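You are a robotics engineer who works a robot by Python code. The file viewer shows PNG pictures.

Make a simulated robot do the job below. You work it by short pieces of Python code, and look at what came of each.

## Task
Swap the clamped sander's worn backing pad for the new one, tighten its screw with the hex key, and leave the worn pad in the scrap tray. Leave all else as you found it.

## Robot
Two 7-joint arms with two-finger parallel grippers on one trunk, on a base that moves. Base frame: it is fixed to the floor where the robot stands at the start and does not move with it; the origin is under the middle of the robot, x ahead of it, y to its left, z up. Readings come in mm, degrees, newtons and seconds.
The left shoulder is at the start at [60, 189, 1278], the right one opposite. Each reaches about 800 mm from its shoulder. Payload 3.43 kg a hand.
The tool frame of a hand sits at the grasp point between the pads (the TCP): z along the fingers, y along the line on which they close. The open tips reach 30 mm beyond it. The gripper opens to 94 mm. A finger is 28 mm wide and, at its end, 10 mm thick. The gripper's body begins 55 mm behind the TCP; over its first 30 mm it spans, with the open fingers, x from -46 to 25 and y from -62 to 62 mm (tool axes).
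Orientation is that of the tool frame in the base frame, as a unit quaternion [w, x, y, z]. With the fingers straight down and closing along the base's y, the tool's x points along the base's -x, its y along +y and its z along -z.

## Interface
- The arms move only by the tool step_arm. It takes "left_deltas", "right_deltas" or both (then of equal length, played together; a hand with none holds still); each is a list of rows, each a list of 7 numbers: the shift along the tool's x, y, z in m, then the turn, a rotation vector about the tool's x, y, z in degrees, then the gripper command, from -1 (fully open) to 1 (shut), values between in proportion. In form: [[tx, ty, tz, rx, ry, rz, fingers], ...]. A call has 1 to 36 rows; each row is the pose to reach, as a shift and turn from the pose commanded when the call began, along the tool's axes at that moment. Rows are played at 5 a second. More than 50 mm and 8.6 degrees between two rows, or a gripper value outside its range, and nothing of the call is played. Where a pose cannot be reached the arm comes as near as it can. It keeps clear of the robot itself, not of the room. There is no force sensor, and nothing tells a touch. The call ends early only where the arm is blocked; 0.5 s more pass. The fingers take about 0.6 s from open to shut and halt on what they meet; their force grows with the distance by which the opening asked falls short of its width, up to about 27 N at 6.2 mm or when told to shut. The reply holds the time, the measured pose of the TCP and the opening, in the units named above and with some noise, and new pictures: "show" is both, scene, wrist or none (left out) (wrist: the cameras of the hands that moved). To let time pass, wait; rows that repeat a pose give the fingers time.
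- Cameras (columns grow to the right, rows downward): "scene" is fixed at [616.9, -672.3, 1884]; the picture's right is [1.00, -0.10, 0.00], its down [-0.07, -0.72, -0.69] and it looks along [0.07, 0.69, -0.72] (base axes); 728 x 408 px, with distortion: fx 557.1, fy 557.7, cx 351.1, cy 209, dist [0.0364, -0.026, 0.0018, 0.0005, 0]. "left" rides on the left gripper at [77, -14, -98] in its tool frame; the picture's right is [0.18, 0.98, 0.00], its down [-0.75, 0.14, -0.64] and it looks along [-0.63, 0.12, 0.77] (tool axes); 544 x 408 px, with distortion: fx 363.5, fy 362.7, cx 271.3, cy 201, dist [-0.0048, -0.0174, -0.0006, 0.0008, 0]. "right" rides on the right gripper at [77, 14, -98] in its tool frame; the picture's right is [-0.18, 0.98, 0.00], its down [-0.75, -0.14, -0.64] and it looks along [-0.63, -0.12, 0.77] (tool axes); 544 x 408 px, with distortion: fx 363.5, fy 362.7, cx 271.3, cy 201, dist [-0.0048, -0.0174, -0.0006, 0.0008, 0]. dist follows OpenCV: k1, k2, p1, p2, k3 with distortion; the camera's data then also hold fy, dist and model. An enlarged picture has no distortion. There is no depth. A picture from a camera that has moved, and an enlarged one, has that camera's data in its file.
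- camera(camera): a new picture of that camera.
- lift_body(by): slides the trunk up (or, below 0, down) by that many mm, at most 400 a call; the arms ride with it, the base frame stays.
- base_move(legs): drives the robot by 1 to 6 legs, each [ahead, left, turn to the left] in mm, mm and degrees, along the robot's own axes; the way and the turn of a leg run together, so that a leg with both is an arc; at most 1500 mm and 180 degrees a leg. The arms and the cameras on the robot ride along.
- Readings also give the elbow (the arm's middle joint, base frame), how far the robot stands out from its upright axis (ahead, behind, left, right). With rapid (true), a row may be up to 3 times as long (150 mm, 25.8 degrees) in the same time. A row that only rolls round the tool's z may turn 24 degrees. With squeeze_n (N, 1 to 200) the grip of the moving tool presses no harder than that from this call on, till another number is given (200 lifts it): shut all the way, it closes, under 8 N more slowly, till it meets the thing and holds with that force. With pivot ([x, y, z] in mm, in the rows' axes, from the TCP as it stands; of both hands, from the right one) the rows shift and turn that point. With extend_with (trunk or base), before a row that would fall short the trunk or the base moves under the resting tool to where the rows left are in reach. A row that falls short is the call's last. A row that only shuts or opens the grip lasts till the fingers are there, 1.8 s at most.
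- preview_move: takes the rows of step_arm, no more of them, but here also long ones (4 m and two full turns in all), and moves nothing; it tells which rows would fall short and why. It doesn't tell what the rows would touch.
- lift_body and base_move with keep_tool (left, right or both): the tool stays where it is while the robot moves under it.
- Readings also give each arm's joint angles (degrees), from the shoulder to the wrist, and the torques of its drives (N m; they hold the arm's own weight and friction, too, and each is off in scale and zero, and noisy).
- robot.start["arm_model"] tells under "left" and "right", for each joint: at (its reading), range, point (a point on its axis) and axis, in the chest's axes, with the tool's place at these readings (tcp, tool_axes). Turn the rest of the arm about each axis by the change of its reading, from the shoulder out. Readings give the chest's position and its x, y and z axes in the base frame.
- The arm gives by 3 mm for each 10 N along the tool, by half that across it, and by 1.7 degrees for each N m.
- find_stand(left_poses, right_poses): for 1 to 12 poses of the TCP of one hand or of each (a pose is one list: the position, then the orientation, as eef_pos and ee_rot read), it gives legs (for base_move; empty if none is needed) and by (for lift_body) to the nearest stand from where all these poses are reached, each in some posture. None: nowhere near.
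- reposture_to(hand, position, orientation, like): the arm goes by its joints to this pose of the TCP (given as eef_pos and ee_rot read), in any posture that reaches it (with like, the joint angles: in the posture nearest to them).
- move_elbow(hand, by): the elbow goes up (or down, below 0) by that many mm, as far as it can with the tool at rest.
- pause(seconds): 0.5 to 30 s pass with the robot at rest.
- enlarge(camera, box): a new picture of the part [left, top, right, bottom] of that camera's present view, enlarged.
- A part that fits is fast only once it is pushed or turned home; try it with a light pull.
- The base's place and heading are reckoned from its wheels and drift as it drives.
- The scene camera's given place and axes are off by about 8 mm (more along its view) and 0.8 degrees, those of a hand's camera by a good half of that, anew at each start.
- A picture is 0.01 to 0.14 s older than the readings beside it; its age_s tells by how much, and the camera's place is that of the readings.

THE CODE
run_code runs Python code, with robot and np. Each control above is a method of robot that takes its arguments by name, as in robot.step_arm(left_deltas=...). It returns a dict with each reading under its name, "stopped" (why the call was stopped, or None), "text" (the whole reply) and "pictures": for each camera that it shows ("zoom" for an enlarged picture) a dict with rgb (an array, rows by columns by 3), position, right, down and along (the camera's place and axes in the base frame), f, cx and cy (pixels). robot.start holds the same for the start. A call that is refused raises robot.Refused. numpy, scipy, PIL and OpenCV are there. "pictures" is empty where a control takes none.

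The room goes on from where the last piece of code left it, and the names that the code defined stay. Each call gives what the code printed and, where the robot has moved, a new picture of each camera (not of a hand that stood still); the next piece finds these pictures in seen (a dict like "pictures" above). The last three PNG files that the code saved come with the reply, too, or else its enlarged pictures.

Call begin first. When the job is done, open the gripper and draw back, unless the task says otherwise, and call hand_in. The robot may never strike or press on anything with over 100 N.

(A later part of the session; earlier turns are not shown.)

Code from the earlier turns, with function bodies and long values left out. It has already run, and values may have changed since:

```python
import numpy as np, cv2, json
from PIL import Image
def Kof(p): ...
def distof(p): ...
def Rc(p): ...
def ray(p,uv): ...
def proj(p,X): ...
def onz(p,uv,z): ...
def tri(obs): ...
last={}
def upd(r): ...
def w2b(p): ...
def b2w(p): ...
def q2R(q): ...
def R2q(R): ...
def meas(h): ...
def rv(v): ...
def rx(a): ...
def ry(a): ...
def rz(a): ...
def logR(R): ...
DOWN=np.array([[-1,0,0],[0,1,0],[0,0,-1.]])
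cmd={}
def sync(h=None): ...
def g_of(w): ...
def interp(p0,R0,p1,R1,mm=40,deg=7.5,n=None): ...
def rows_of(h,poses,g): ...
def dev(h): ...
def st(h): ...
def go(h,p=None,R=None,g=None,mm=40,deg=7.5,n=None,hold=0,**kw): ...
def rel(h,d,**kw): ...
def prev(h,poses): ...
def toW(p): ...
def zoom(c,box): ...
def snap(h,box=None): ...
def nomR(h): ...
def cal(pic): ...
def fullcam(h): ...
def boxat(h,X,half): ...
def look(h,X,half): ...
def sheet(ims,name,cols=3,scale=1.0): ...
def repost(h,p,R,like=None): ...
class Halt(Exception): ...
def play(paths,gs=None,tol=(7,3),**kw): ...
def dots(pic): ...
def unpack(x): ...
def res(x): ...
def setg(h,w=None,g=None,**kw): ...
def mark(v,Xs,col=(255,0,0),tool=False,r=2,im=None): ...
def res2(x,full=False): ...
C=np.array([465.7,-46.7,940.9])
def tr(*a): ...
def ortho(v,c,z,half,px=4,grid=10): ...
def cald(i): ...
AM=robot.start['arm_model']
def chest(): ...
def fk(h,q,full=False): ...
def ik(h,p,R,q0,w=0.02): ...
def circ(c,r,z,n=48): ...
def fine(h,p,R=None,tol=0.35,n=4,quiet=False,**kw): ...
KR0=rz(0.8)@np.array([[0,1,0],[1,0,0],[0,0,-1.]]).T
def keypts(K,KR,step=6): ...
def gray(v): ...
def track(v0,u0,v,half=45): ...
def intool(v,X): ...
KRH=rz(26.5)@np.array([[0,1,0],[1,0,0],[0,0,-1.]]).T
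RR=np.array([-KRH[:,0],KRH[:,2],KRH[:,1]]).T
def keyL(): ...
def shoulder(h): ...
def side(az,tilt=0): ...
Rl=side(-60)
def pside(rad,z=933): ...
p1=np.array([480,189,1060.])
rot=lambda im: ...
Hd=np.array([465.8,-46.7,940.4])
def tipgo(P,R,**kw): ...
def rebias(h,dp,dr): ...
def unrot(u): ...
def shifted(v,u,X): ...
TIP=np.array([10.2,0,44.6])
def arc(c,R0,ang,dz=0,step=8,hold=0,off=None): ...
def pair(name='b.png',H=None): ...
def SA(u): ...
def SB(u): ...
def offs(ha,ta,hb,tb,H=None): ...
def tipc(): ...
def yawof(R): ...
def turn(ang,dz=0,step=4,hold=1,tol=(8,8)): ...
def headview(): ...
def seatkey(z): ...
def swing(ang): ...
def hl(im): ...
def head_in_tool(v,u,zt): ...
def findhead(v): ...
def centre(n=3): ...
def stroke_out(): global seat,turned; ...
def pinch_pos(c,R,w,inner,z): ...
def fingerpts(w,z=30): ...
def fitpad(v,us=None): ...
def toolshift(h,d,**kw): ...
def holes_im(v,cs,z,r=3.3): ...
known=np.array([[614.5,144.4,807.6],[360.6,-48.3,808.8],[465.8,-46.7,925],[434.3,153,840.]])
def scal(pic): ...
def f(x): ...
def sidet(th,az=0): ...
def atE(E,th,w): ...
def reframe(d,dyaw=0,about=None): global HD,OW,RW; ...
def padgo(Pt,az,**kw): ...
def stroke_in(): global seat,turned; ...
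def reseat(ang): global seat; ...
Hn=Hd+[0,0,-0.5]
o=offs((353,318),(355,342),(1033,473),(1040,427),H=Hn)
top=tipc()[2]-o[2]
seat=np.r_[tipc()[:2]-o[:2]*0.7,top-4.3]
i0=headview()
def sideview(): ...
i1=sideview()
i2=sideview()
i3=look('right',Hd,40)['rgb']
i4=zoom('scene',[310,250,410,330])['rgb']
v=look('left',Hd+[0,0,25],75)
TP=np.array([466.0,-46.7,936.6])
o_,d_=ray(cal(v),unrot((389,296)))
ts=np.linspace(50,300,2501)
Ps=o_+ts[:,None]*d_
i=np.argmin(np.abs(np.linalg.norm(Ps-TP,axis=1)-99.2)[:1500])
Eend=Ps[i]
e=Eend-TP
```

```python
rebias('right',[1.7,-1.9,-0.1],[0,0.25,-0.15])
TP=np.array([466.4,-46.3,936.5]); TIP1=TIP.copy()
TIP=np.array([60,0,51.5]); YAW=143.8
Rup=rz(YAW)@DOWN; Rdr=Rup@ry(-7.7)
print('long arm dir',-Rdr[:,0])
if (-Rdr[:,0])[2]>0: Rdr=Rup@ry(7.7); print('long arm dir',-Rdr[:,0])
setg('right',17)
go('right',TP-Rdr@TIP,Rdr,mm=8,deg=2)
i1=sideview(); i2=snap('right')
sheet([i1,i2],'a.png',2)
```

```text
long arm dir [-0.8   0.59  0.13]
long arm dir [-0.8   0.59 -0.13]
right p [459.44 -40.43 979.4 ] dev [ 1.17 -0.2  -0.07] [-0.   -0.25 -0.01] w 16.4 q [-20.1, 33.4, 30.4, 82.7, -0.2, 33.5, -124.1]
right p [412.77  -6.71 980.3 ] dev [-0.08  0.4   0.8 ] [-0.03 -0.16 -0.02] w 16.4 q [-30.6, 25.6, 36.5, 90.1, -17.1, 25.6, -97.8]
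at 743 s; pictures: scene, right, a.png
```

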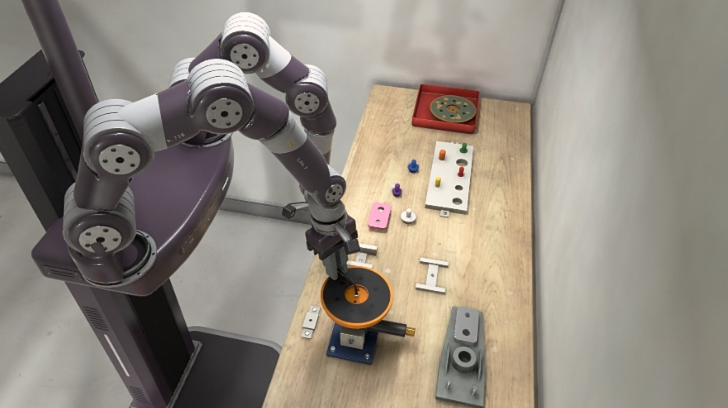

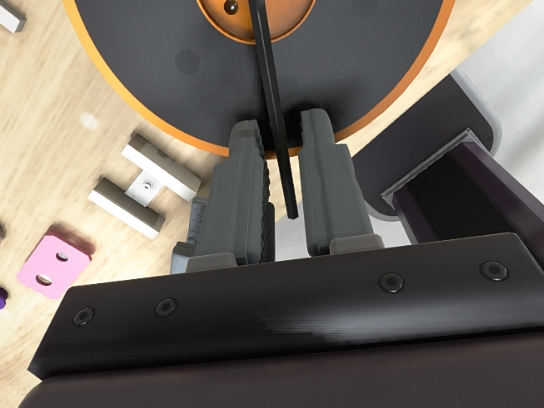

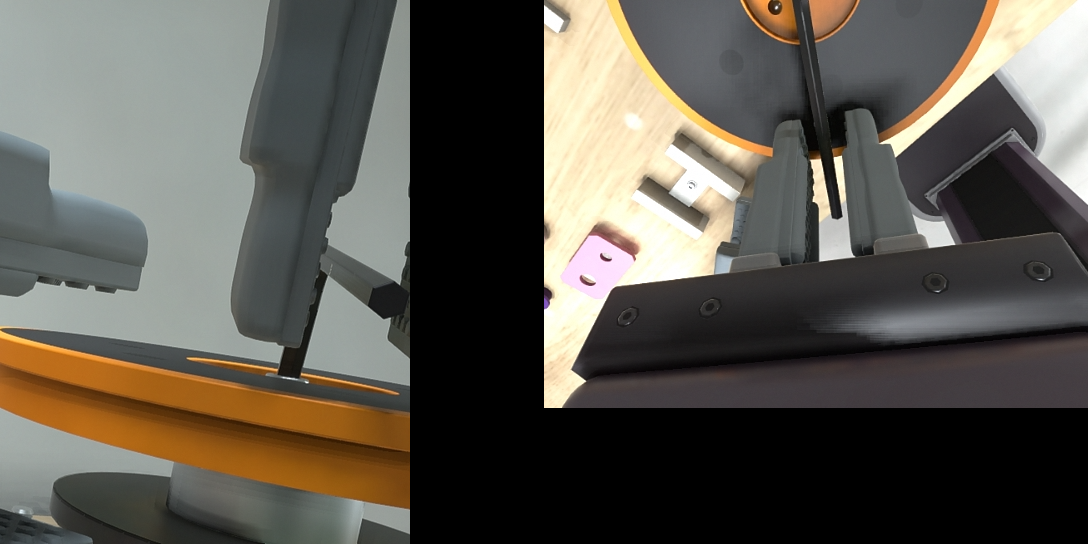

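```python
print(head_in_tool(i2,(293,217),17),head_in_tool(i2,(258,0),17))
setg('right',9); setg('right',g=1); print(last['right_joint torques'])
Rup=rz(YAW)@DOWN@ry(1.0)
path=[(TP-(rz(YAW)@DOWN@ry(t))@TIP,rz(YAW)@DOWN@ry(t)) for t in np.linspace(7.7,1.0,7)[1:]]
play({'right':path}); print(last['right_joint torques'])
boxL=boxat('left',Hd+[0,0,10],34)
ims=[headview()]
for i in range(6):
    turn(-3,step=1.5)
ims.append(headview()); ims.append(sideview())
sheet(ims,'a.png',3)
```

```text
[-30.98  -1.3   17.  ] [58.88  1.64 17.  ]
right p [412.83  -6.27 980.4 ] dev [-0.02  0.84  0.9 ] [-0.14 -0.14 -0.03] w 9.8 q [-30.7, 25.7, 36.4, 90.0, -16.9, 25.8, -97.9]
right p [412.8   -6.49 980.3 ] dev [-0.05  0.62  0.8 ] [-0.34  0.   -0.15] w 3.9 q [-30.7, 25.9, 36.4, 89.9, -17.0, 25.9, -97.7]
[0.31, -12.82, -7.91, -3.42, -0.23, -0.13, -0.02]
right p [415.41  -9.51 987.  ] dev [-1.86  0.82  0.05] [-0.02 -0.14 -0.02] w 3.9 q [-26.7, 27.4, 33.1, 89.4, -2.0, 29.4, -115.4]
[0.19, -13.97, -7.83, -3.12, -0.28, -0.14, 0.09]
yaw 140.8 dev [-0.84 -0.48  1.35] [-0.32  0.02  0.  ] w 3.9 tq [0.29, -13.15, -8.36, -3.56, -0.05, -0.08, -0.03] L tq [0.91] [ 0.59 -0.27  0.  ]
yaw 137.8 dev [-1.35  0.9   1.45] [-0.41  0.03 -0.13] w 3.9 tq [0.6, -13.8, -7.84, -3.32, -0.41, -0.27, 0.06] L tq [1.04] [ 0.97 -0.14 -0.2 ]
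yaw 134.8 dev [-1.32  1.04  1.15] [0.24 0.23 0.14] w 3.9 tq [0.89, -14.36, -8.43, -3.8, -0.4, -0.42, 0.12] L tq [0.75] [ 0.88 -0.49 -0.1 ]
yaw 131.8 dev [-2.22 -0.35  1.45] [0.01 0.15 0.57] w 3.7 tq [0.8, -14.36, -8.88, -4.5, 0.07, -1.15, 0.5] L tq [0.99] [ 0.76 -0.74 -0.1 ]
yaw 128.8 dev [-2.01 -0.25  1.85] [0.06 0.24 0.77] w 3.7 tq [1.19, -13.7, -9.1, -5.11, 0.16, -1.08, 0.4] L tq [1.0] [ 0.79 -0.84 -0.1 ]
yaw 125.8 dev [-2.24 -0.87  1.45] [-0.35  0.36  0.97] w 3.7 tq [0.57, -13.58, -8.97, -5.37, 0.23, -1.57, 0.36] L tq [1.0] [ 0.41 -0.97  0.1 ]
at 752 s; pictures: scene, right, a.png
```

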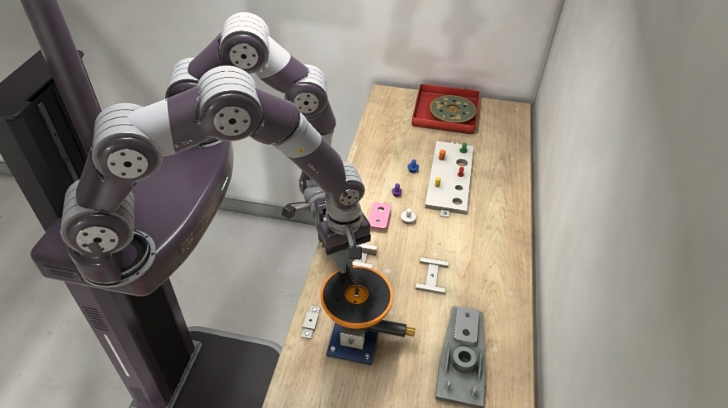

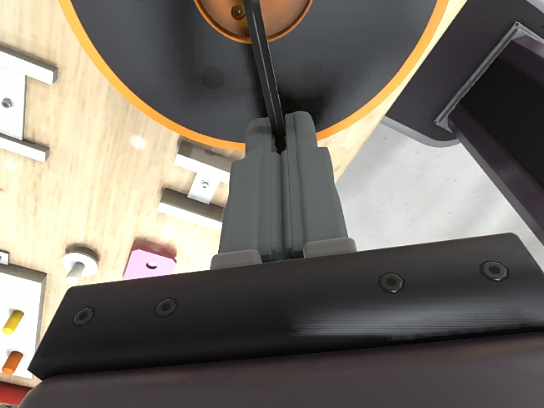

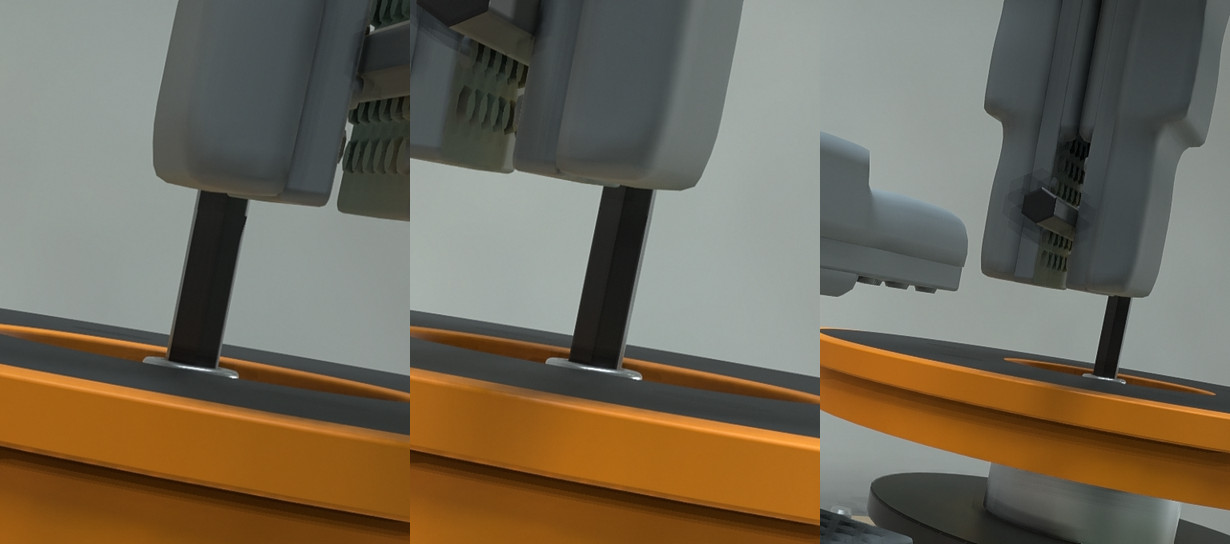

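```python
def axes(h):
    m=AM[h]; q=last[h+'_joint angles']; R=np.eye(3); A=[]
    for a_,q0,qq in zip(m['axis'],m['at'],q):
        a_=np.array(a_)/np.linalg.norm(a_); A.append(chest()[1]@R@a_); R=R@rv(a_*(qq-q0))
    return A,fk(h,q,True)
def screwT(n=3):
    tq=[last['right_joint torques']]
    for i in range(n-1): upd(robot.pause(seconds=0.5)); tq.append(last['right_joint torques'])
    t=np.mean(tq,0)-[-0.2,0,0,0,-0.04,0.03,0.03]
    A,(P,R,pts)=axes('right'); G=P+R@[0,0,17]; M=[];y=[]
    for j,s_ in((0,0.4),(4,0.08),(5,0.12),(6,0.03)):
        c=np.cross(A[j],(G-pts[j])/1000); M.append(np.array([c[0],c[1],A[j][2]])/s_); y.append(t[j]/s_)
    Fx,Fy,Mz=np.linalg.lstsq(np.array(M),np.array(y),rcond=None)[0]
    r_=-(R@TIP*np.array([1,1,0]))/1000
    return -(Mz+r_[0]*Fy-r_[1]*Fx),np.hypot(Fx,Fy),-Mz
LOG=[]
def tstep(ang):
    play({'right':arc(tipc(),cmd['right'][1],-ang,-ang/360,2.5,1)},quiet=True,tol=(9,6))
    T_,F_,M_=screwT(); LOG.append((yawof(cmd['right'][1]),T_))
    print('yaw %.1f T %.2f F %.1f M %.2f'%(LOG[-1][0],T_,F_,M_),'dev',dev('right')[0],dev('right')[1],'w',last['right_grip_width'])
    return T_
print(screwT()); ims=[]
for i in range(12):
    T_=tstep(7.5)
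    if i%3==2: ims.append(headview())
    if T_>1.5 or last['right_grip_width']>5.3 or T_<0.4: break
ims.append(headview())
sheet(ims,'a.png',5,0.75)
```

```text
(np.float64(0.6204529312067781), np.float64(6.193750008479718), np.float64(0.2545860406922418))
yaw 118.3 T 0.75 F 5.0 M 0.49 dev [-2.59 -0.61  2.88] [-0.19  0.28  0.79] w 4.2
yaw 110.8 T 1.83 F 16.2 M 0.84 dev [-7.66 -3.5   1.  ] [-0.52  0.8   1.78] w 6.6
at 756 s; pictures: scene, right, a.png
```

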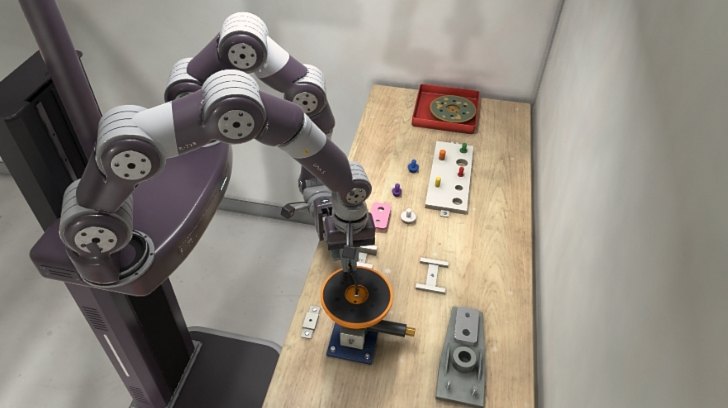

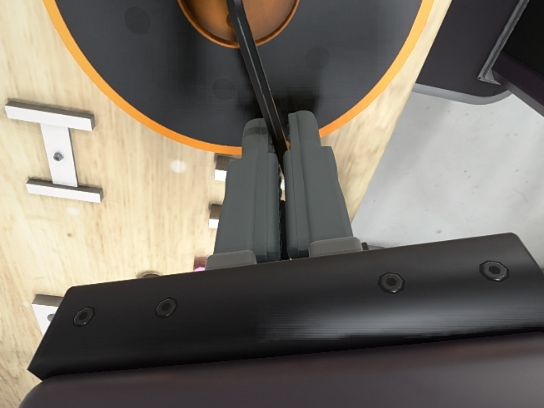

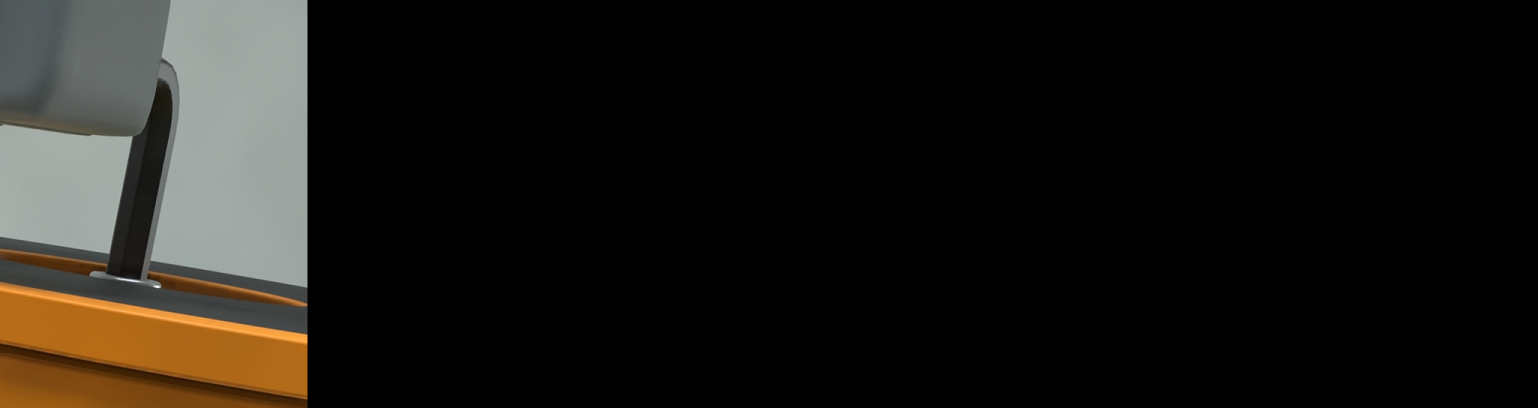

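```python
print('left',dev('left')[0],last['left_joint torques'])
def tstep(ang,dz=0):
    play({'right':arc(tipc(),cmd['right'][1],-ang,dz,2.0,1)},quiet=True,tol=(11,6))
    T_,F_,M_=screwT(); m=yawof(meas('right')[1])
    print('yaw %.1f (read %.1f) T %.2f F %.1f M %.2f'%(yawof(cmd['right'][1]),m,T_,F_,M_),'dev',dev('right')[0],'w',last['right_grip_width'])
    return T_
tstep(-4); tstep(-4); tstep(3); tstep(3); tstep(2)
i1=headview()
tstep(-4); tstep(-4); tstep(-3); tstep(-2)
sheet([i1,headview(),snap('right')],'a.png',3)
```

```text
left [-1.55 -1.1   1.2 ] [1.03, -10.4, -4.44, -1.03, 0.03, -1.13, -0.01]
yaw 114.8 (read 116.4) T 1.38 F 10.4 M 0.74 dev [-4.12 -1.98  0.8 ] w 4.6
yaw 118.8 (read 119.1) T 0.25 F 2.0 M 0.13 dev [-0.9   0.06  0.7 ] w 3.8
yaw 115.8 (read 117.1) T 1.10 F 6.3 M 0.71 dev [-4.93 -0.96  1.3 ] w 4.3
yaw 112.8 (read 114.4) T 1.53 F 11.8 M 0.81 dev [-7.43 -2.24  1.4 ] w 5.7
yaw 110.8 (read 112.1) T 1.79 F 16.4 M 0.79 dev [-8.26 -4.23  1.7 ] w 6.7
yaw 114.8 (read 116.1) T 1.41 F 10.4 M 0.78 dev [-4.65 -2.58  1.6 ] w 4.8
yaw 118.8 (read 119.1) T 0.24 F 1.9 M 0.14 dev [-1.56  0.15  0.8 ] w 4.2
yaw 121.8 (read 121.6) T -0.00 F 0.7 M 0.04 dev [-1.49  1.28  1.3 ] w 4.2
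yaw 123.8 (read 123.7) T -0.01 F 0.4 M -0.02 dev [-1.21  0.02  1.4 ] w 4.2
at 772 s; pictures: scene, right, a.png
```

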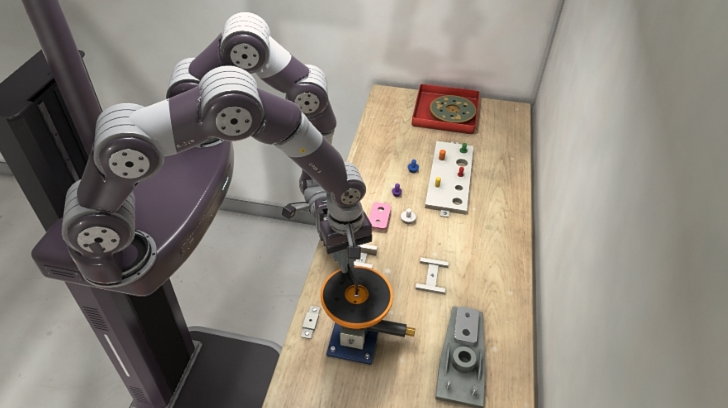

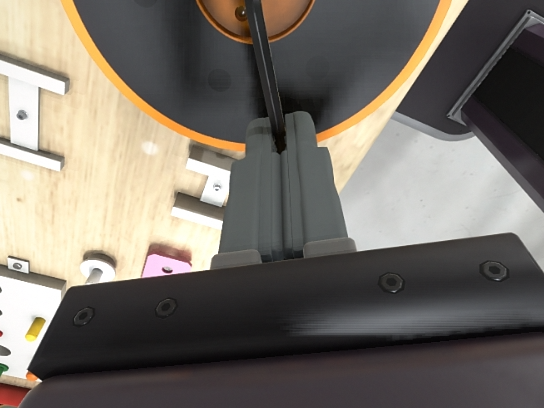

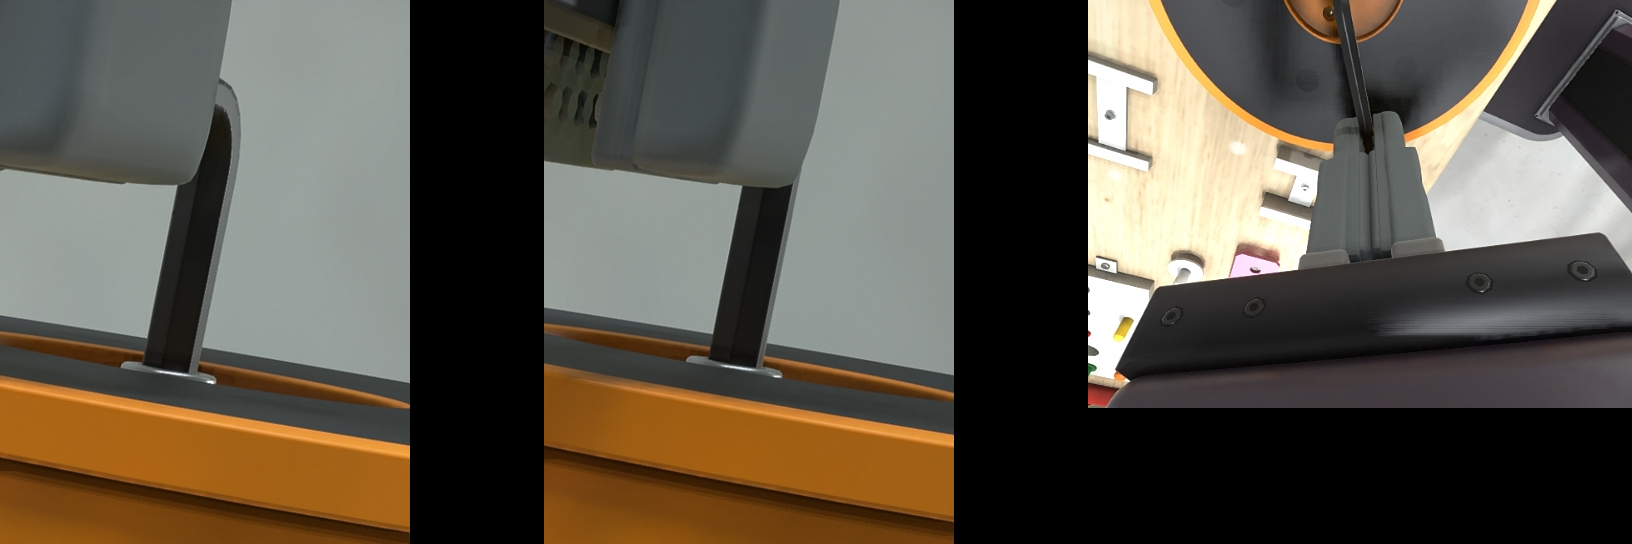

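```python
rel('right',[-0.6,0,3],mm=1); print(last['right_joint torques'])
rel('right',[0,0,7],mm=1.5); print(last['right_joint torques'])
i1=headview()
rel('right',[0,0,30],mm=10)
i2=look('left',C+[0,0,-5],100)
go('right',[450,-60,1060],rz(108.4)@DOWN)
i3=look('right',Hd,50); i4=snap('right')
sheet([i1,rot(mark(i2,np.r_[circ(C,75,940.9),circ(C,72,925.3)],r=1)),i3,i4],'a.png',2)
```

```text
right p [432.29   5.17 990.2 ] dev [0.36 0.88 0.3 ] [-0.48 -0.09 -0.15] w 4.2 q [-27.8, 31.0, 30.8, 84.6, -2.6, 33.6, -93.7]
[-0.6, -15.05, -8.56, -3.76, 0.04, -0.08, -0.05]
right p [431.25   4.51 997.9 ] dev [-0.68  0.21  1.  ] [-0.48 -0.09 -0.15] w 4.2 q [-27.8, 30.1, 30.5, 85.0, -2.5, 34.3, -93.9]
[-0.01, -13.98, -8.51, -3.78, -0.02, 0.02, 0.02]
right p [ 430.81    4.57 1026.8 ] dev [-1.12  0.27 -0.1 ] [-0.37 -0.13 -0.15] w 4.2 q [-27.7, 26.6, 29.0, 86.4, -2.2, 37.9, -94.2]
right p [ 448.28  -60.46 1061.6 ] dev [-1.72 -0.46  1.6 ] [-0.1  -0.46  0.3 ] w 4.2 q [-17.8, 21.6, 27.7, 89.1, -0.2, 41.2, -90.5]
at 778 s; pictures: scene, right, a.png
```

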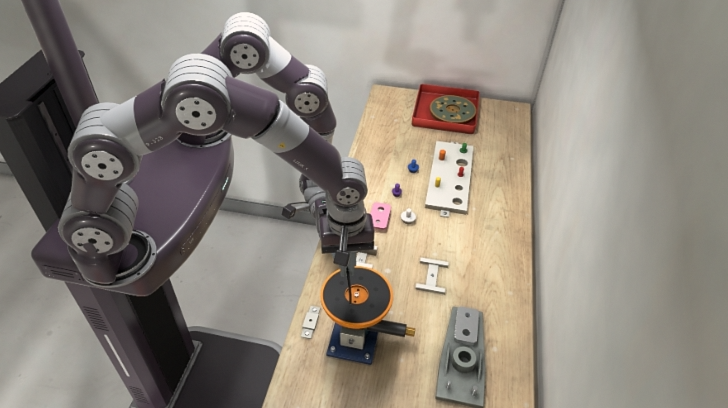

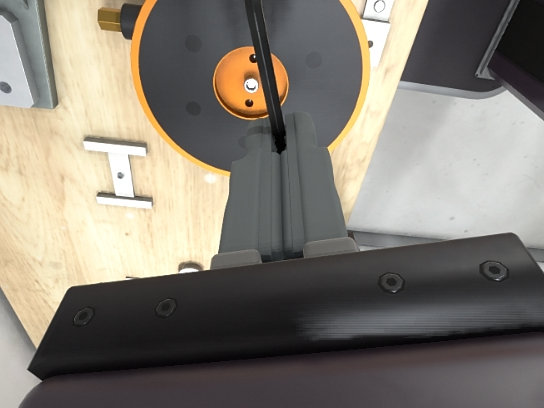

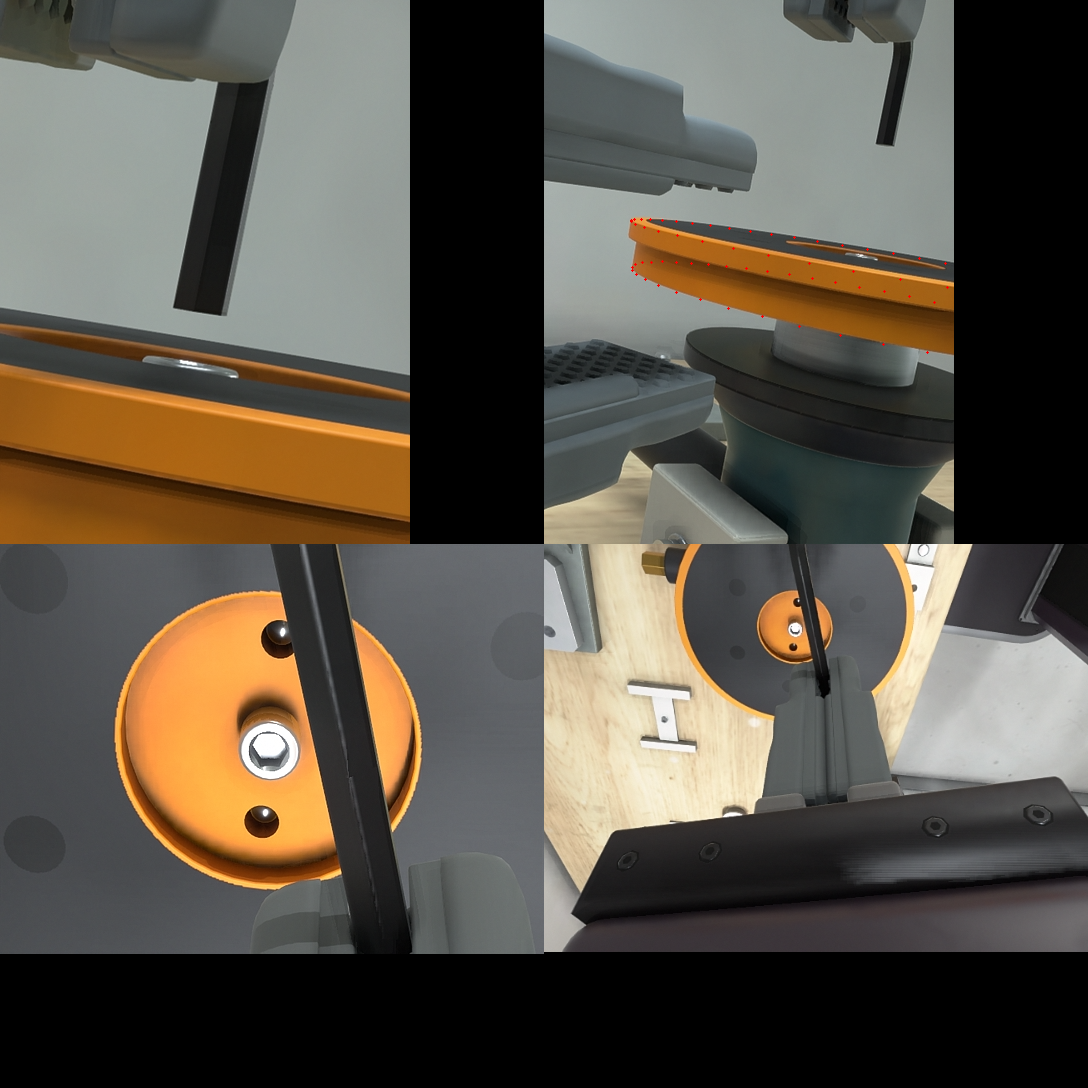

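```python
go('right',[450,-130,1070],rz(99)@DOWN)
go('left',pside(160,1020),Rl); go('left',[440,150,1030],side(-30)); go('left',p1,side(0)); go('left',p1,rz(90)@DOWN,deg=6)
go('left',[460,230,1070],rz(10)@DOWN); go('left',[460,230,1080],KRH,g=g_of(24))
go('right',[450,-60,1085],rz(108.4)@DOWN)
prev('right',[([450,-60,1090],rz(-8)@RR),([470,90,1030],RR)])
go('right',[450,-60,1090],rz(-8)@RR,deg=6)
go('right',[470,90,1030],RR,mm=25)
```

```text
right p [ 450.5  -130.66 1071.3 ] dev [ 0.5  -0.66  1.3 ] [-0.35  0.08  0.04] w 4.2 q [-8.2, 18.2, 28.1, 92.2, -0.4, 41.5, -90.5]
left p [ 385.5    91.64 1020.1 ] dev [-0.2  -0.23  0.1 ] [-0.03  0.07 -0.19] w 33.4 q [18.8, 27.6, 75.0, 81.1, -79.0, -90.7, 86.4]
left p [ 440.73  149.92 1029.4 ] dev [ 0.73 -0.08 -0.6 ] [ 0.11 -0.01 -0.33] w 33.4 q [16.8, 23.7, 76.7, 87.2, -47.4, -95.2, 84.3]
left p [ 481.63  187.2  1059.5 ] dev [ 1.63 -1.8  -0.5 ] [ 0.09  0.13 -0.19] w 33.4 q [-0.7, 16.3, 75.6, 92.4, 0.5, -94.4, 89.9]
left p [ 481.72  188.82 1060.1 ] dev [ 1.72 -0.18  0.1 ] [-0.2  -0.28 -0.1 ] w 33.4 q [-0.4, 24.2, 25.9, 87.0, 0.3, 42.6, 90.1]
left p [ 459.2   230.71 1069.5 ] dev [-0.8   0.71 -0.5 ] [-0.17 -0.28 -0.36] w 33.4 q [5.5, 19.9, 26.9, 91.1, 0.2, 41.8, 3.9]
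left p [ 460.57  229.16 1080.9 ] dev [ 0.57 -0.84  0.9 ] [ 0.04  0.11 -0.51] w 23.7 q [5.4, 19.3, 26.1, 90.7, 0.1, 43.9, -69.4]
right p [ 449.17  -60.59 1085.3 ] dev [-0.83 -0.59  0.3 ] [-0.15 -0.05  0.3 ] w 4.2 q [-18.0, 19.6, 25.9, 89.1, -0.4, 45.2, -90.4]
every row is in reach
right p [ 448.68  -59.17 1090.6 ] dev [-1.32  0.83  0.6 ] [-0.   0.   0.2] w 4.2 q [-17.2, 3.9, 76.2, 100.8, -1.5, -90.9, -90.1]
right p [ 469.02   90.03 1027.5 ] dev [-0.98  0.03 -2.5 ] [-0.15 -0.37  0.06] w 4.2 q [-39.2, 28.0, 70.5, 75.0, 12.7, -83.9, -91.9]
at 798 s; pictures: scene, right, left
```

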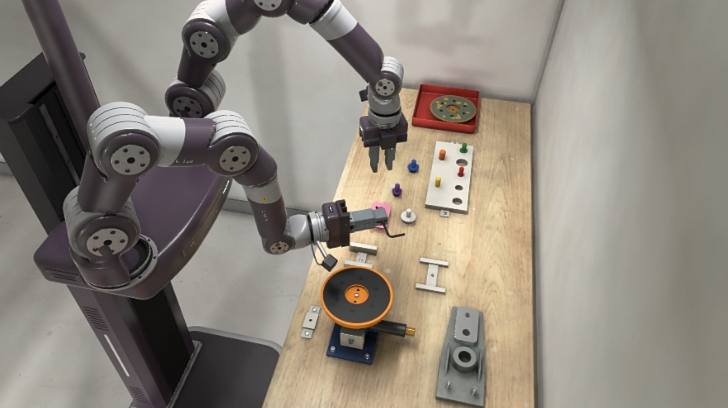

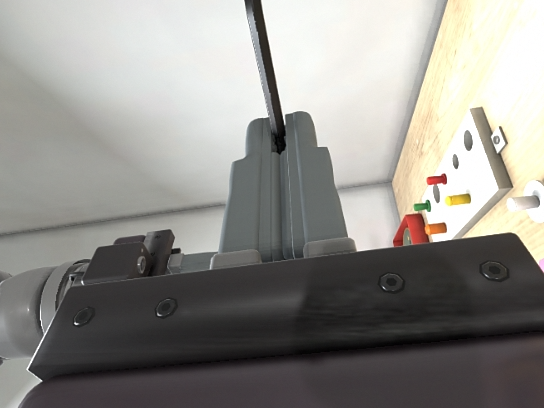

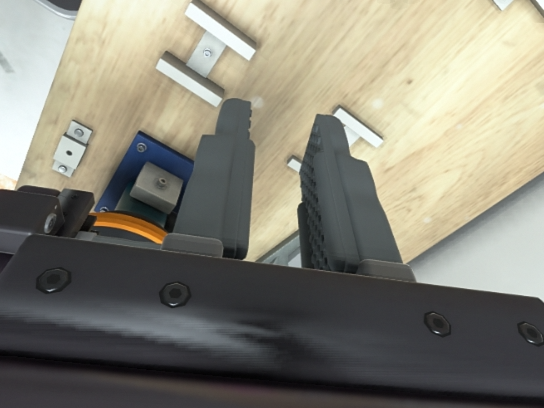

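```python
KinR=np.array([60,0,17.])
def keyR():
    p,R=meas('right'); return p+R@KinR, np.array([-R[:,0],R[:,2],R[:,1]]).T
Kc=np.array([470,90,1029.])+RR@KinR; print(Kc)
KinL=np.array([-24,0,25.])
pL2=Kc-KRH@KinL
go('left',pL2+[0,0,32],KRH,mm=25,g=g_of(44))
K,KR=keyR(); a=look('left',K+KR[:,0]*20,90)
Image.fromarray(cv2.resize(mark(a,keypts(K,KR),r=1),None,fx=1.5,fy=1.5)).save('a.png')
```

```text
[ 511.99   43.89 1029.  ]
left p [ 501.49   65.55 1086.  ] dev [0.21 0.18 0.  ] [ 0.06 -0.15 -0.34] w 43.6 q [-16.1, 32.8, 12.9, 82.2, -0.1, 51.9, -47.7]
at 800 s; pictures: scene, left, a.png
```

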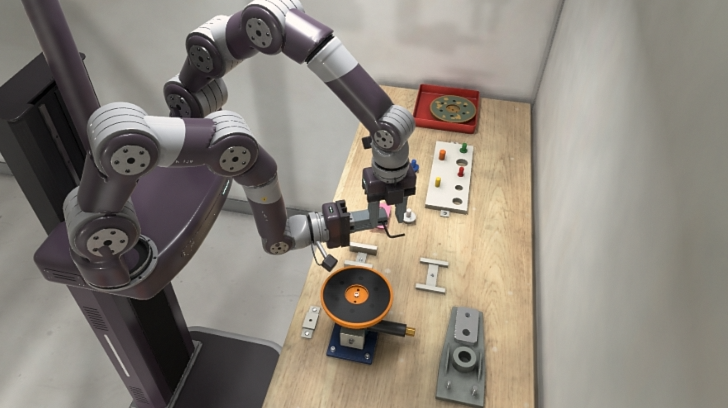

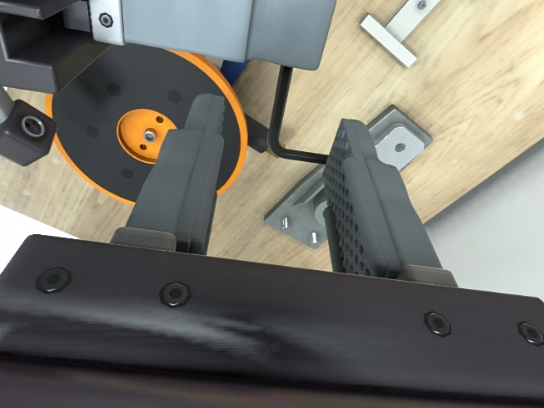

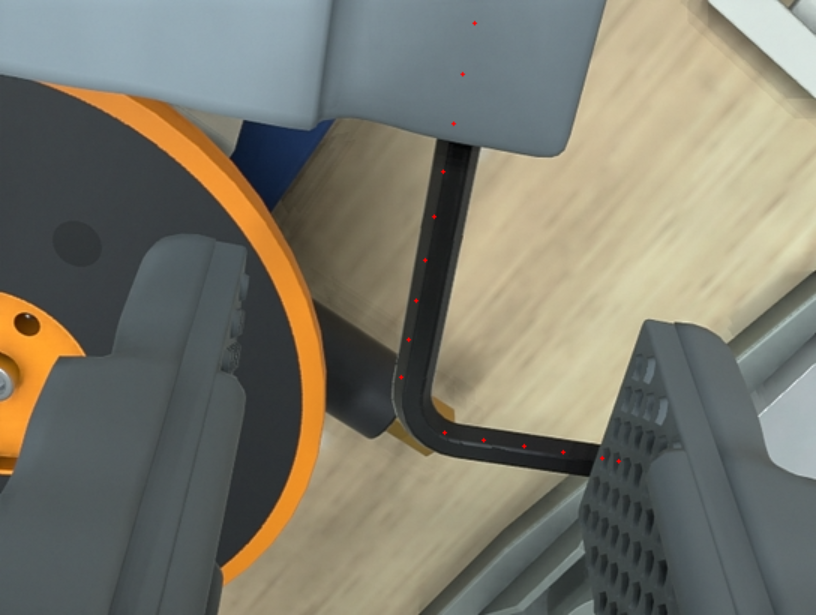

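```python
Y1=intool(a,onz(cal(a),(437/1.5,260/1.5),K[2])); Y2=intool(a,onz(cal(a),(524/1.5,452/1.5),K[2])); Y3=intool(a,onz(cal(a),(457/1.5,160/1.5),K[2])); Y4=intool(a,onz(cal(a),(415/1.5,370/1.5),K[2])); print(Y1,Y2,Y3,Y4)
setg('left',20)
toolshift('left',[Y2[0]+24,Y1[1],0],quiet=True)
toolshift('left',[0,0,1086-1029-25],mm=8)
b=snap('left',[200,20,400,170]); c=snap('right',[160,0,400,180])
sheet([b,c],'a.png',2)
```

```text
[ 3.81  1.   57.68] [-23.4   19.91  57.74] [17.38  0.75 57.66] [-12.96   1.32  57.7 ]
left p [ 501.34   64.12 1085.8 ] dev [ 0.06 -1.25 -0.2 ] [-0.04 -0.11 -0.34] w 19.6 q [-16.1, 32.8, 12.9, 82.2, 0.1, 52.0, -47.8]
left p [ 501.99   65.61 1054.6 ] dev [ 0.09 -0.74  0.6 ] [ 0.   -0.   -0.34] w 19.6 q [-15.9, 35.1, 14.8, 82.3, 0.1, 47.6, -47.9]
at 804 s; pictures: scene, left, a.png
```

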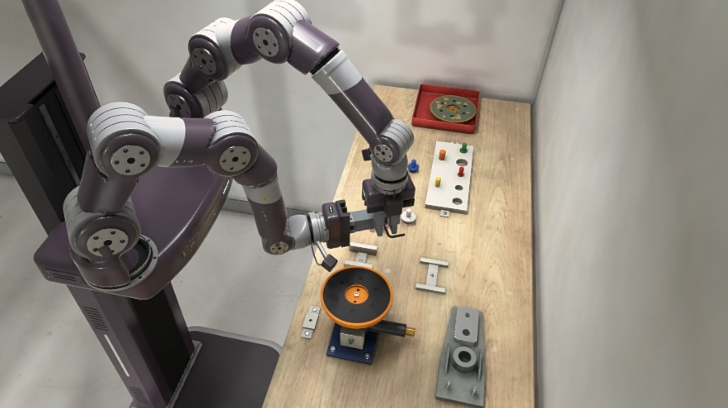

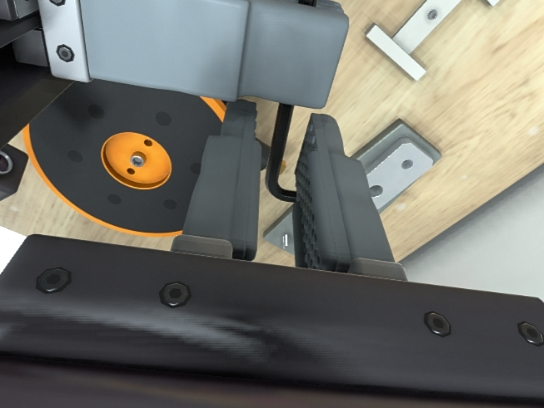

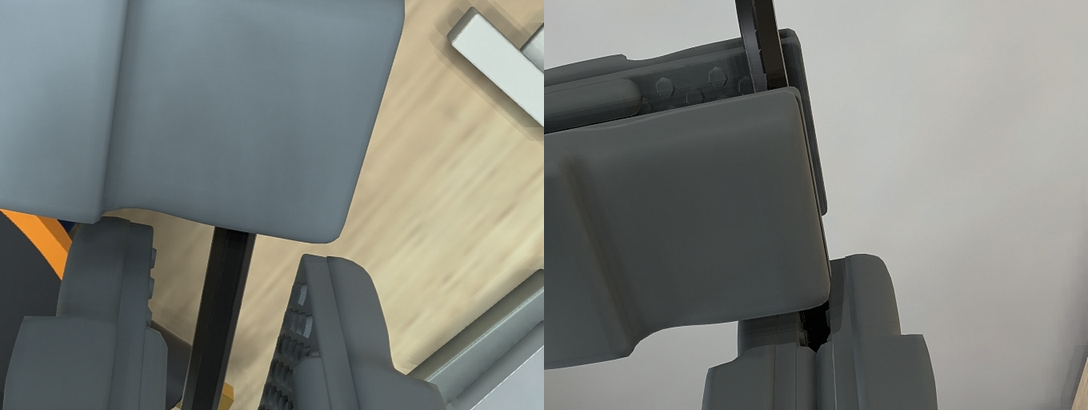

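```python
toolshift('left',[0,0,1.0],quiet=True)
setg('left',10); setg('left',g=1)
c=snap('right',[160,0,400,180])
setg('right',24)
toolshift('right',[0,0,-20],mm=5); toolshift('right',[0,0,-45],mm=15)
p,R=meas('left'); K=p+R@KinL
d=look('right',K+R[:,0]*30,110); b=snap('left')
sheet([c,mark(d,keypts(K,R),r=1),mark(b,keypts(K,R),r=1)],'a.png',2)
```

```text
left p [ 502.69   66.06 1053.2 ] dev [ 0.78 -0.3   0.2 ] [ 0.   -0.   -0.34] w 9.3 q [-15.9, 35.3, 14.9, 82.2, 0.1, 47.5, -48.0]
left p [ 502.5    65.99 1053.3 ] dev [ 0.59 -0.36  0.3 ] [-0.17  0.19  0.07] w 5.0 q [-15.9, 35.3, 14.8, 82.1, 0.2, 47.7, -47.8]
right p [ 466.88   89.51 1029.3 ] dev [-3.12 -0.49 -0.7 ] [-0.24 -0.16  0.29] w 23.8 q [-39.0, 27.8, 70.6, 75.3, 12.3, -84.0, -91.8]
right p [ 451.21   79.35 1030.3 ] dev [-0.9  -1.72  0.3 ] [-0.24 -0.16  0.29] w 23.8 q [-39.8, 25.2, 72.9, 78.5, 13.0, -86.8, -91.2]
right p [ 410.6    60.22 1030.8 ] dev [-1.23 -0.77  0.8 ] [-0.24 -0.16  0.29] w 23.8 q [-42.6, 20.5, 77.6, 85.0, 15.8, -93.2, -89.5]
at 810 s; pictures: scene, right, left, a.png
```

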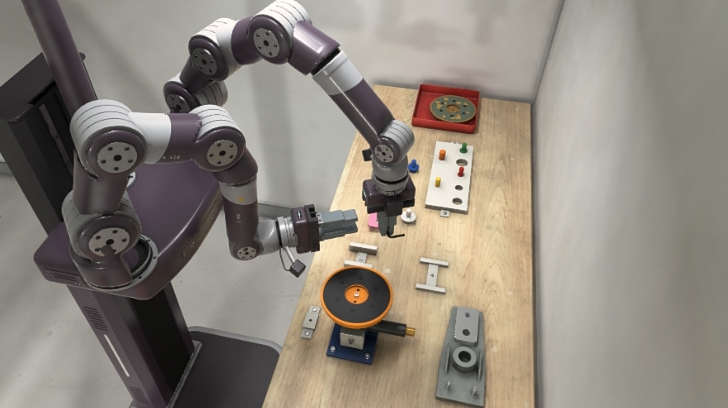

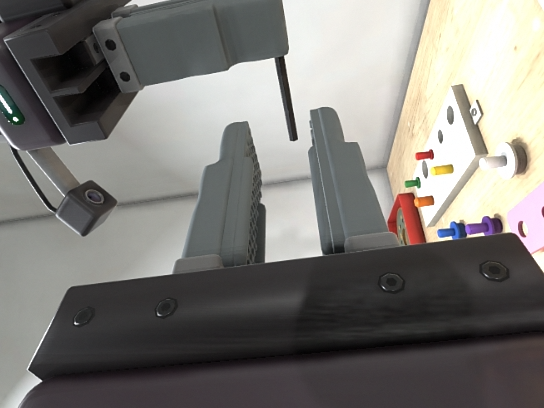

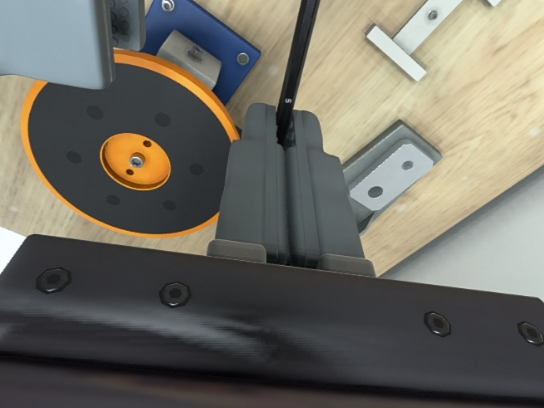

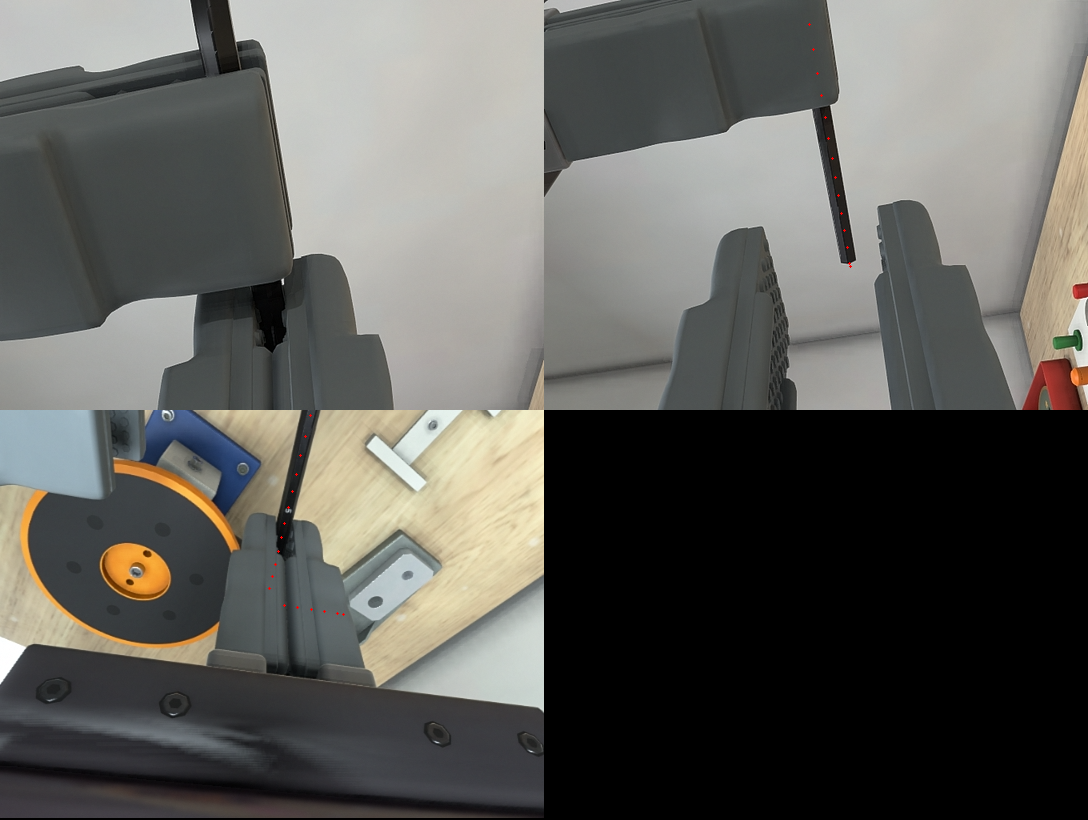

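```python
go('right',[440,-120,1080],rz(-16.2)@RR)
go('right',[400,-127,1090],rz(100.3)@DOWN,deg=6)
go('right',[330,-200,1120],DOWN,g=-1)
Kt=np.array([596.0,102.3,812.]); pk2=Kt-KR0@KinL
go('left',[540,140,1010],KR0,mm=25); go('left',pk2+[0,0,60],KR0,mm=25); go('left',pk2+[0,0,18],KR0,mm=12)
a=snap('left',[130,0,450,240])
rest=np.array([[x,y,809.5] for x in(578,646.5) for y in(98,109.5,179.3,190.3)]+[list(known[0])])
p,R=meas('left')
im=mark(a,rest,col=(0,0,255)); im=mark(a,keypts(Kt,KR0),im=im,r=1)
Image.fromarray(cv2.resize(im,None,fx=1.5,fy=1.5)).save('a.png')
Image.fromarray(zoom('scene',[400,240,470,305])['rgb']).save('b.png')
```

```text
right p [ 439.1  -120.37 1080.1 ] dev [-0.9  -0.37  0.1 ] [-0.24  0.23 -0.03] w 23.8 q [-9.5, 4.7, 78.2, 103.5, -0.7, -96.3, -90.2]
right p [ 399.54 -127.64 1091.5 ] dev [-0.46 -0.64  1.5 ] [-0.16 -0.04  0.21] w 23.8 q [-9.8, 10.1, 24.5, 106.5, -0.2, 38.7, -90.5]
right p [ 329.52 -200.22 1121.4 ] dev [-0.48 -0.22  1.4 ] [-0.    0.    0.06] w 94.1 q [3.0, -5.2, 25.1, 121.0, 0.0, 39.2, -3.0]
left p [ 540.18  137.45 1009.1 ] dev [ 0.18 -2.55 -0.9 ] [-0.01 -0.41 -0.33] w 5.0 q [-6.4, 42.1, 20.2, 72.0, -0.1, 45.3, -83.1]
left p [596.46 124.61 897.5 ] dev [ 0.8  -1.68  0.5 ] [ 0.05 -0.32 -0.24] w 5.0 q [-7.2, 70.8, 12.8, 47.4, -0.1, 48.6, -82.2]
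left p [596.94 124.14 855.2 ] dev [ 1.27 -2.15  0.2 ] [ 0.05 -0.32 -0.24] w 5.0 q [-7.2, 78.4, 11.3, 42.1, -0.1, 47.8, -82.2]
at 824 s; pictures: scene, right, left, a.png, b.png
```

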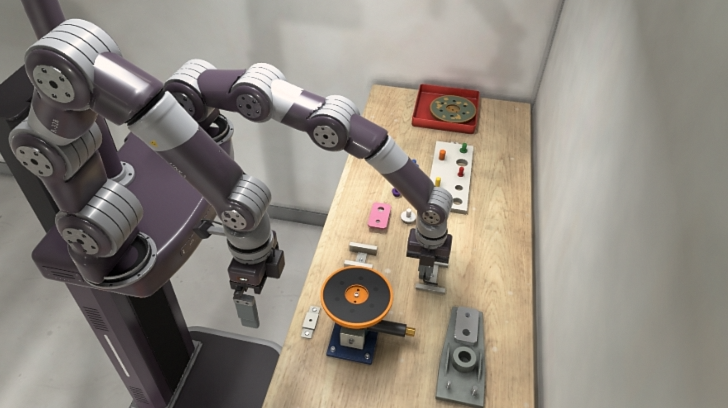

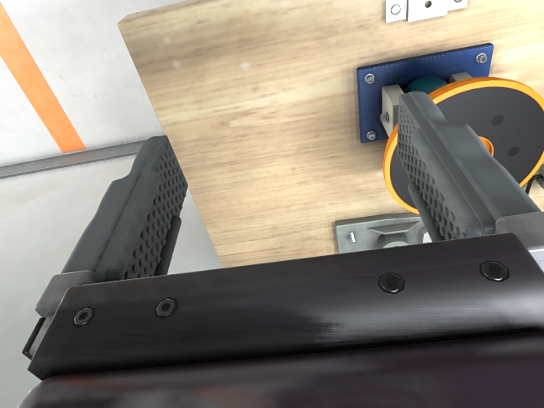

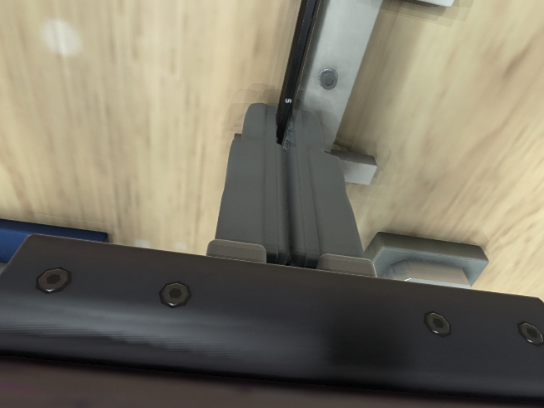

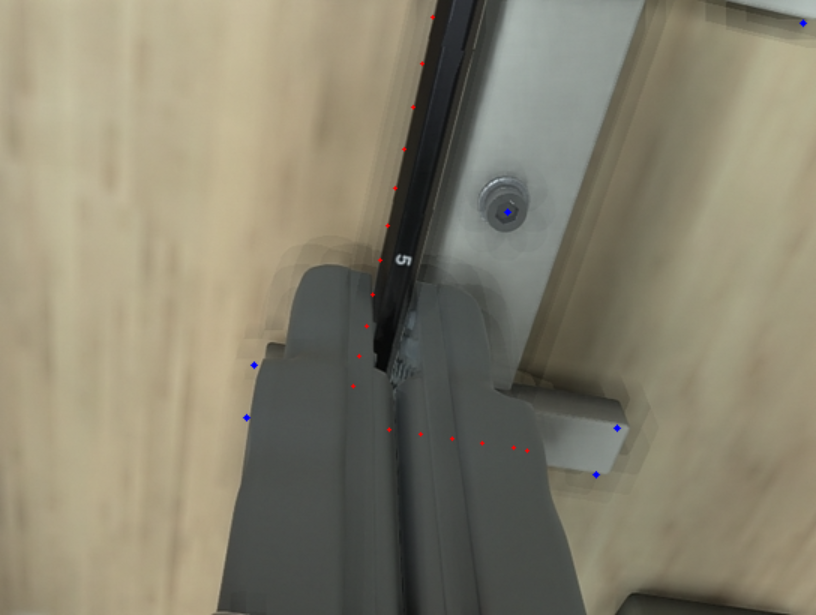

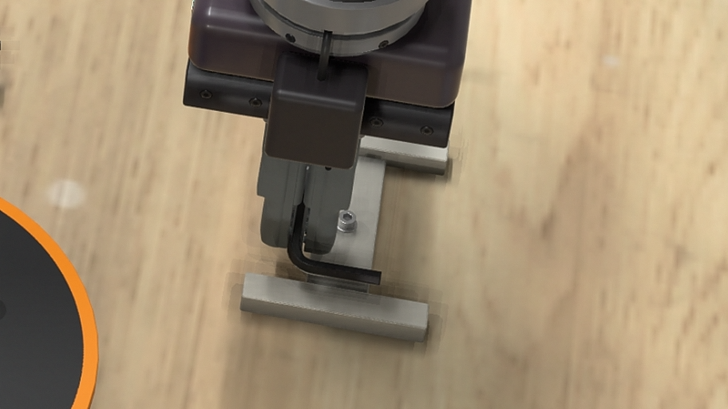

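```python
rel('left',[-0.7,2.0,-8],mm=4); print(last['left_joint torques'])
rel('left',[0,0,-7],mm=2); print(last['left_joint torques'])
rel('left',[0,0,-3],mm=1); print(last['left_joint torques'])
a=zoom('scene',[400,240,470,305])
setg('left',12)
rel('left',[0,0,10],mm=3); rel('left',[0,0,50],mm=15)
go('left',[600,143,905],DOWN,g=-1)
b=look('left',[610,144,812],100)
Image.fromarray(ortho(b,(614,144),812,55,6)).save('a.png'); Image.fromarray(a['rgb']).save('b.png')
```

```text
left p [595.32 126.13 847.  ] dev [ 0.35 -2.17  0.  ] [ 0.05 -0.32 -0.24] w 5.0 q [-7.0, 79.7, 11.2, 41.4, -0.1, 47.3, -82.4]
[1.09, -18.04, -9.64, -4.79, 0.13, -0.04, -0.05]
left p [596.01 126.57 839.7 ] dev [ 1.05 -1.72 -0.3 ] [ 0.05 -0.32 -0.24] w 5.0 q [-6.9, 81.4, 10.6, 40.0, -0.1, 47.5, -82.4]
[0.93, -18.25, -9.71, -4.77, 0.14, -0.02, -0.04]
left p [596.04 128.06 837.2 ] dev [ 1.07 -0.24  0.2 ] [ 0.05 -0.32 -0.24] w 5.0 q [-6.9, 82.0, 10.5, 39.7, -0.1, 47.5, -82.5]
[0.46, -17.36, -10.14, -5.34, 0.13, 0.12, 0.0]
left p [596.07 126.7  835.2 ] dev [ 1.11 -1.6  -1.8 ] [ 0.05 -0.32 -0.24] w 11.7 q [-7.0, 82.2, 10.3, 39.4, -0.1, 47.7, -82.4]
left p [596.8  126.42 847.4 ] dev [ 1.84 -1.88  0.4 ] [ 0.05 -0.32 -0.24] w 11.7 q [-7.0, 80.0, 11.0, 41.1, -0.1, 47.6, -82.4]
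left p [595.85 126.73 897.1 ] dev [ 0.89 -1.57  0.1 ] [ 0.05 -0.32 -0.24] w 11.7 q [-6.9, 70.7, 12.8, 47.3, -0.1, 48.7, -82.5]
left p [602.33 141.28 904.  ] dev [ 2.33 -1.72 -1.  ] [-0.02  0.11 -0.06] w 93.2 q [-5.3, 71.3, 11.8, 46.0, 0.1, 51.0, 5.2]
at 833 s; pictures: scene, left, a.png, b.png
```

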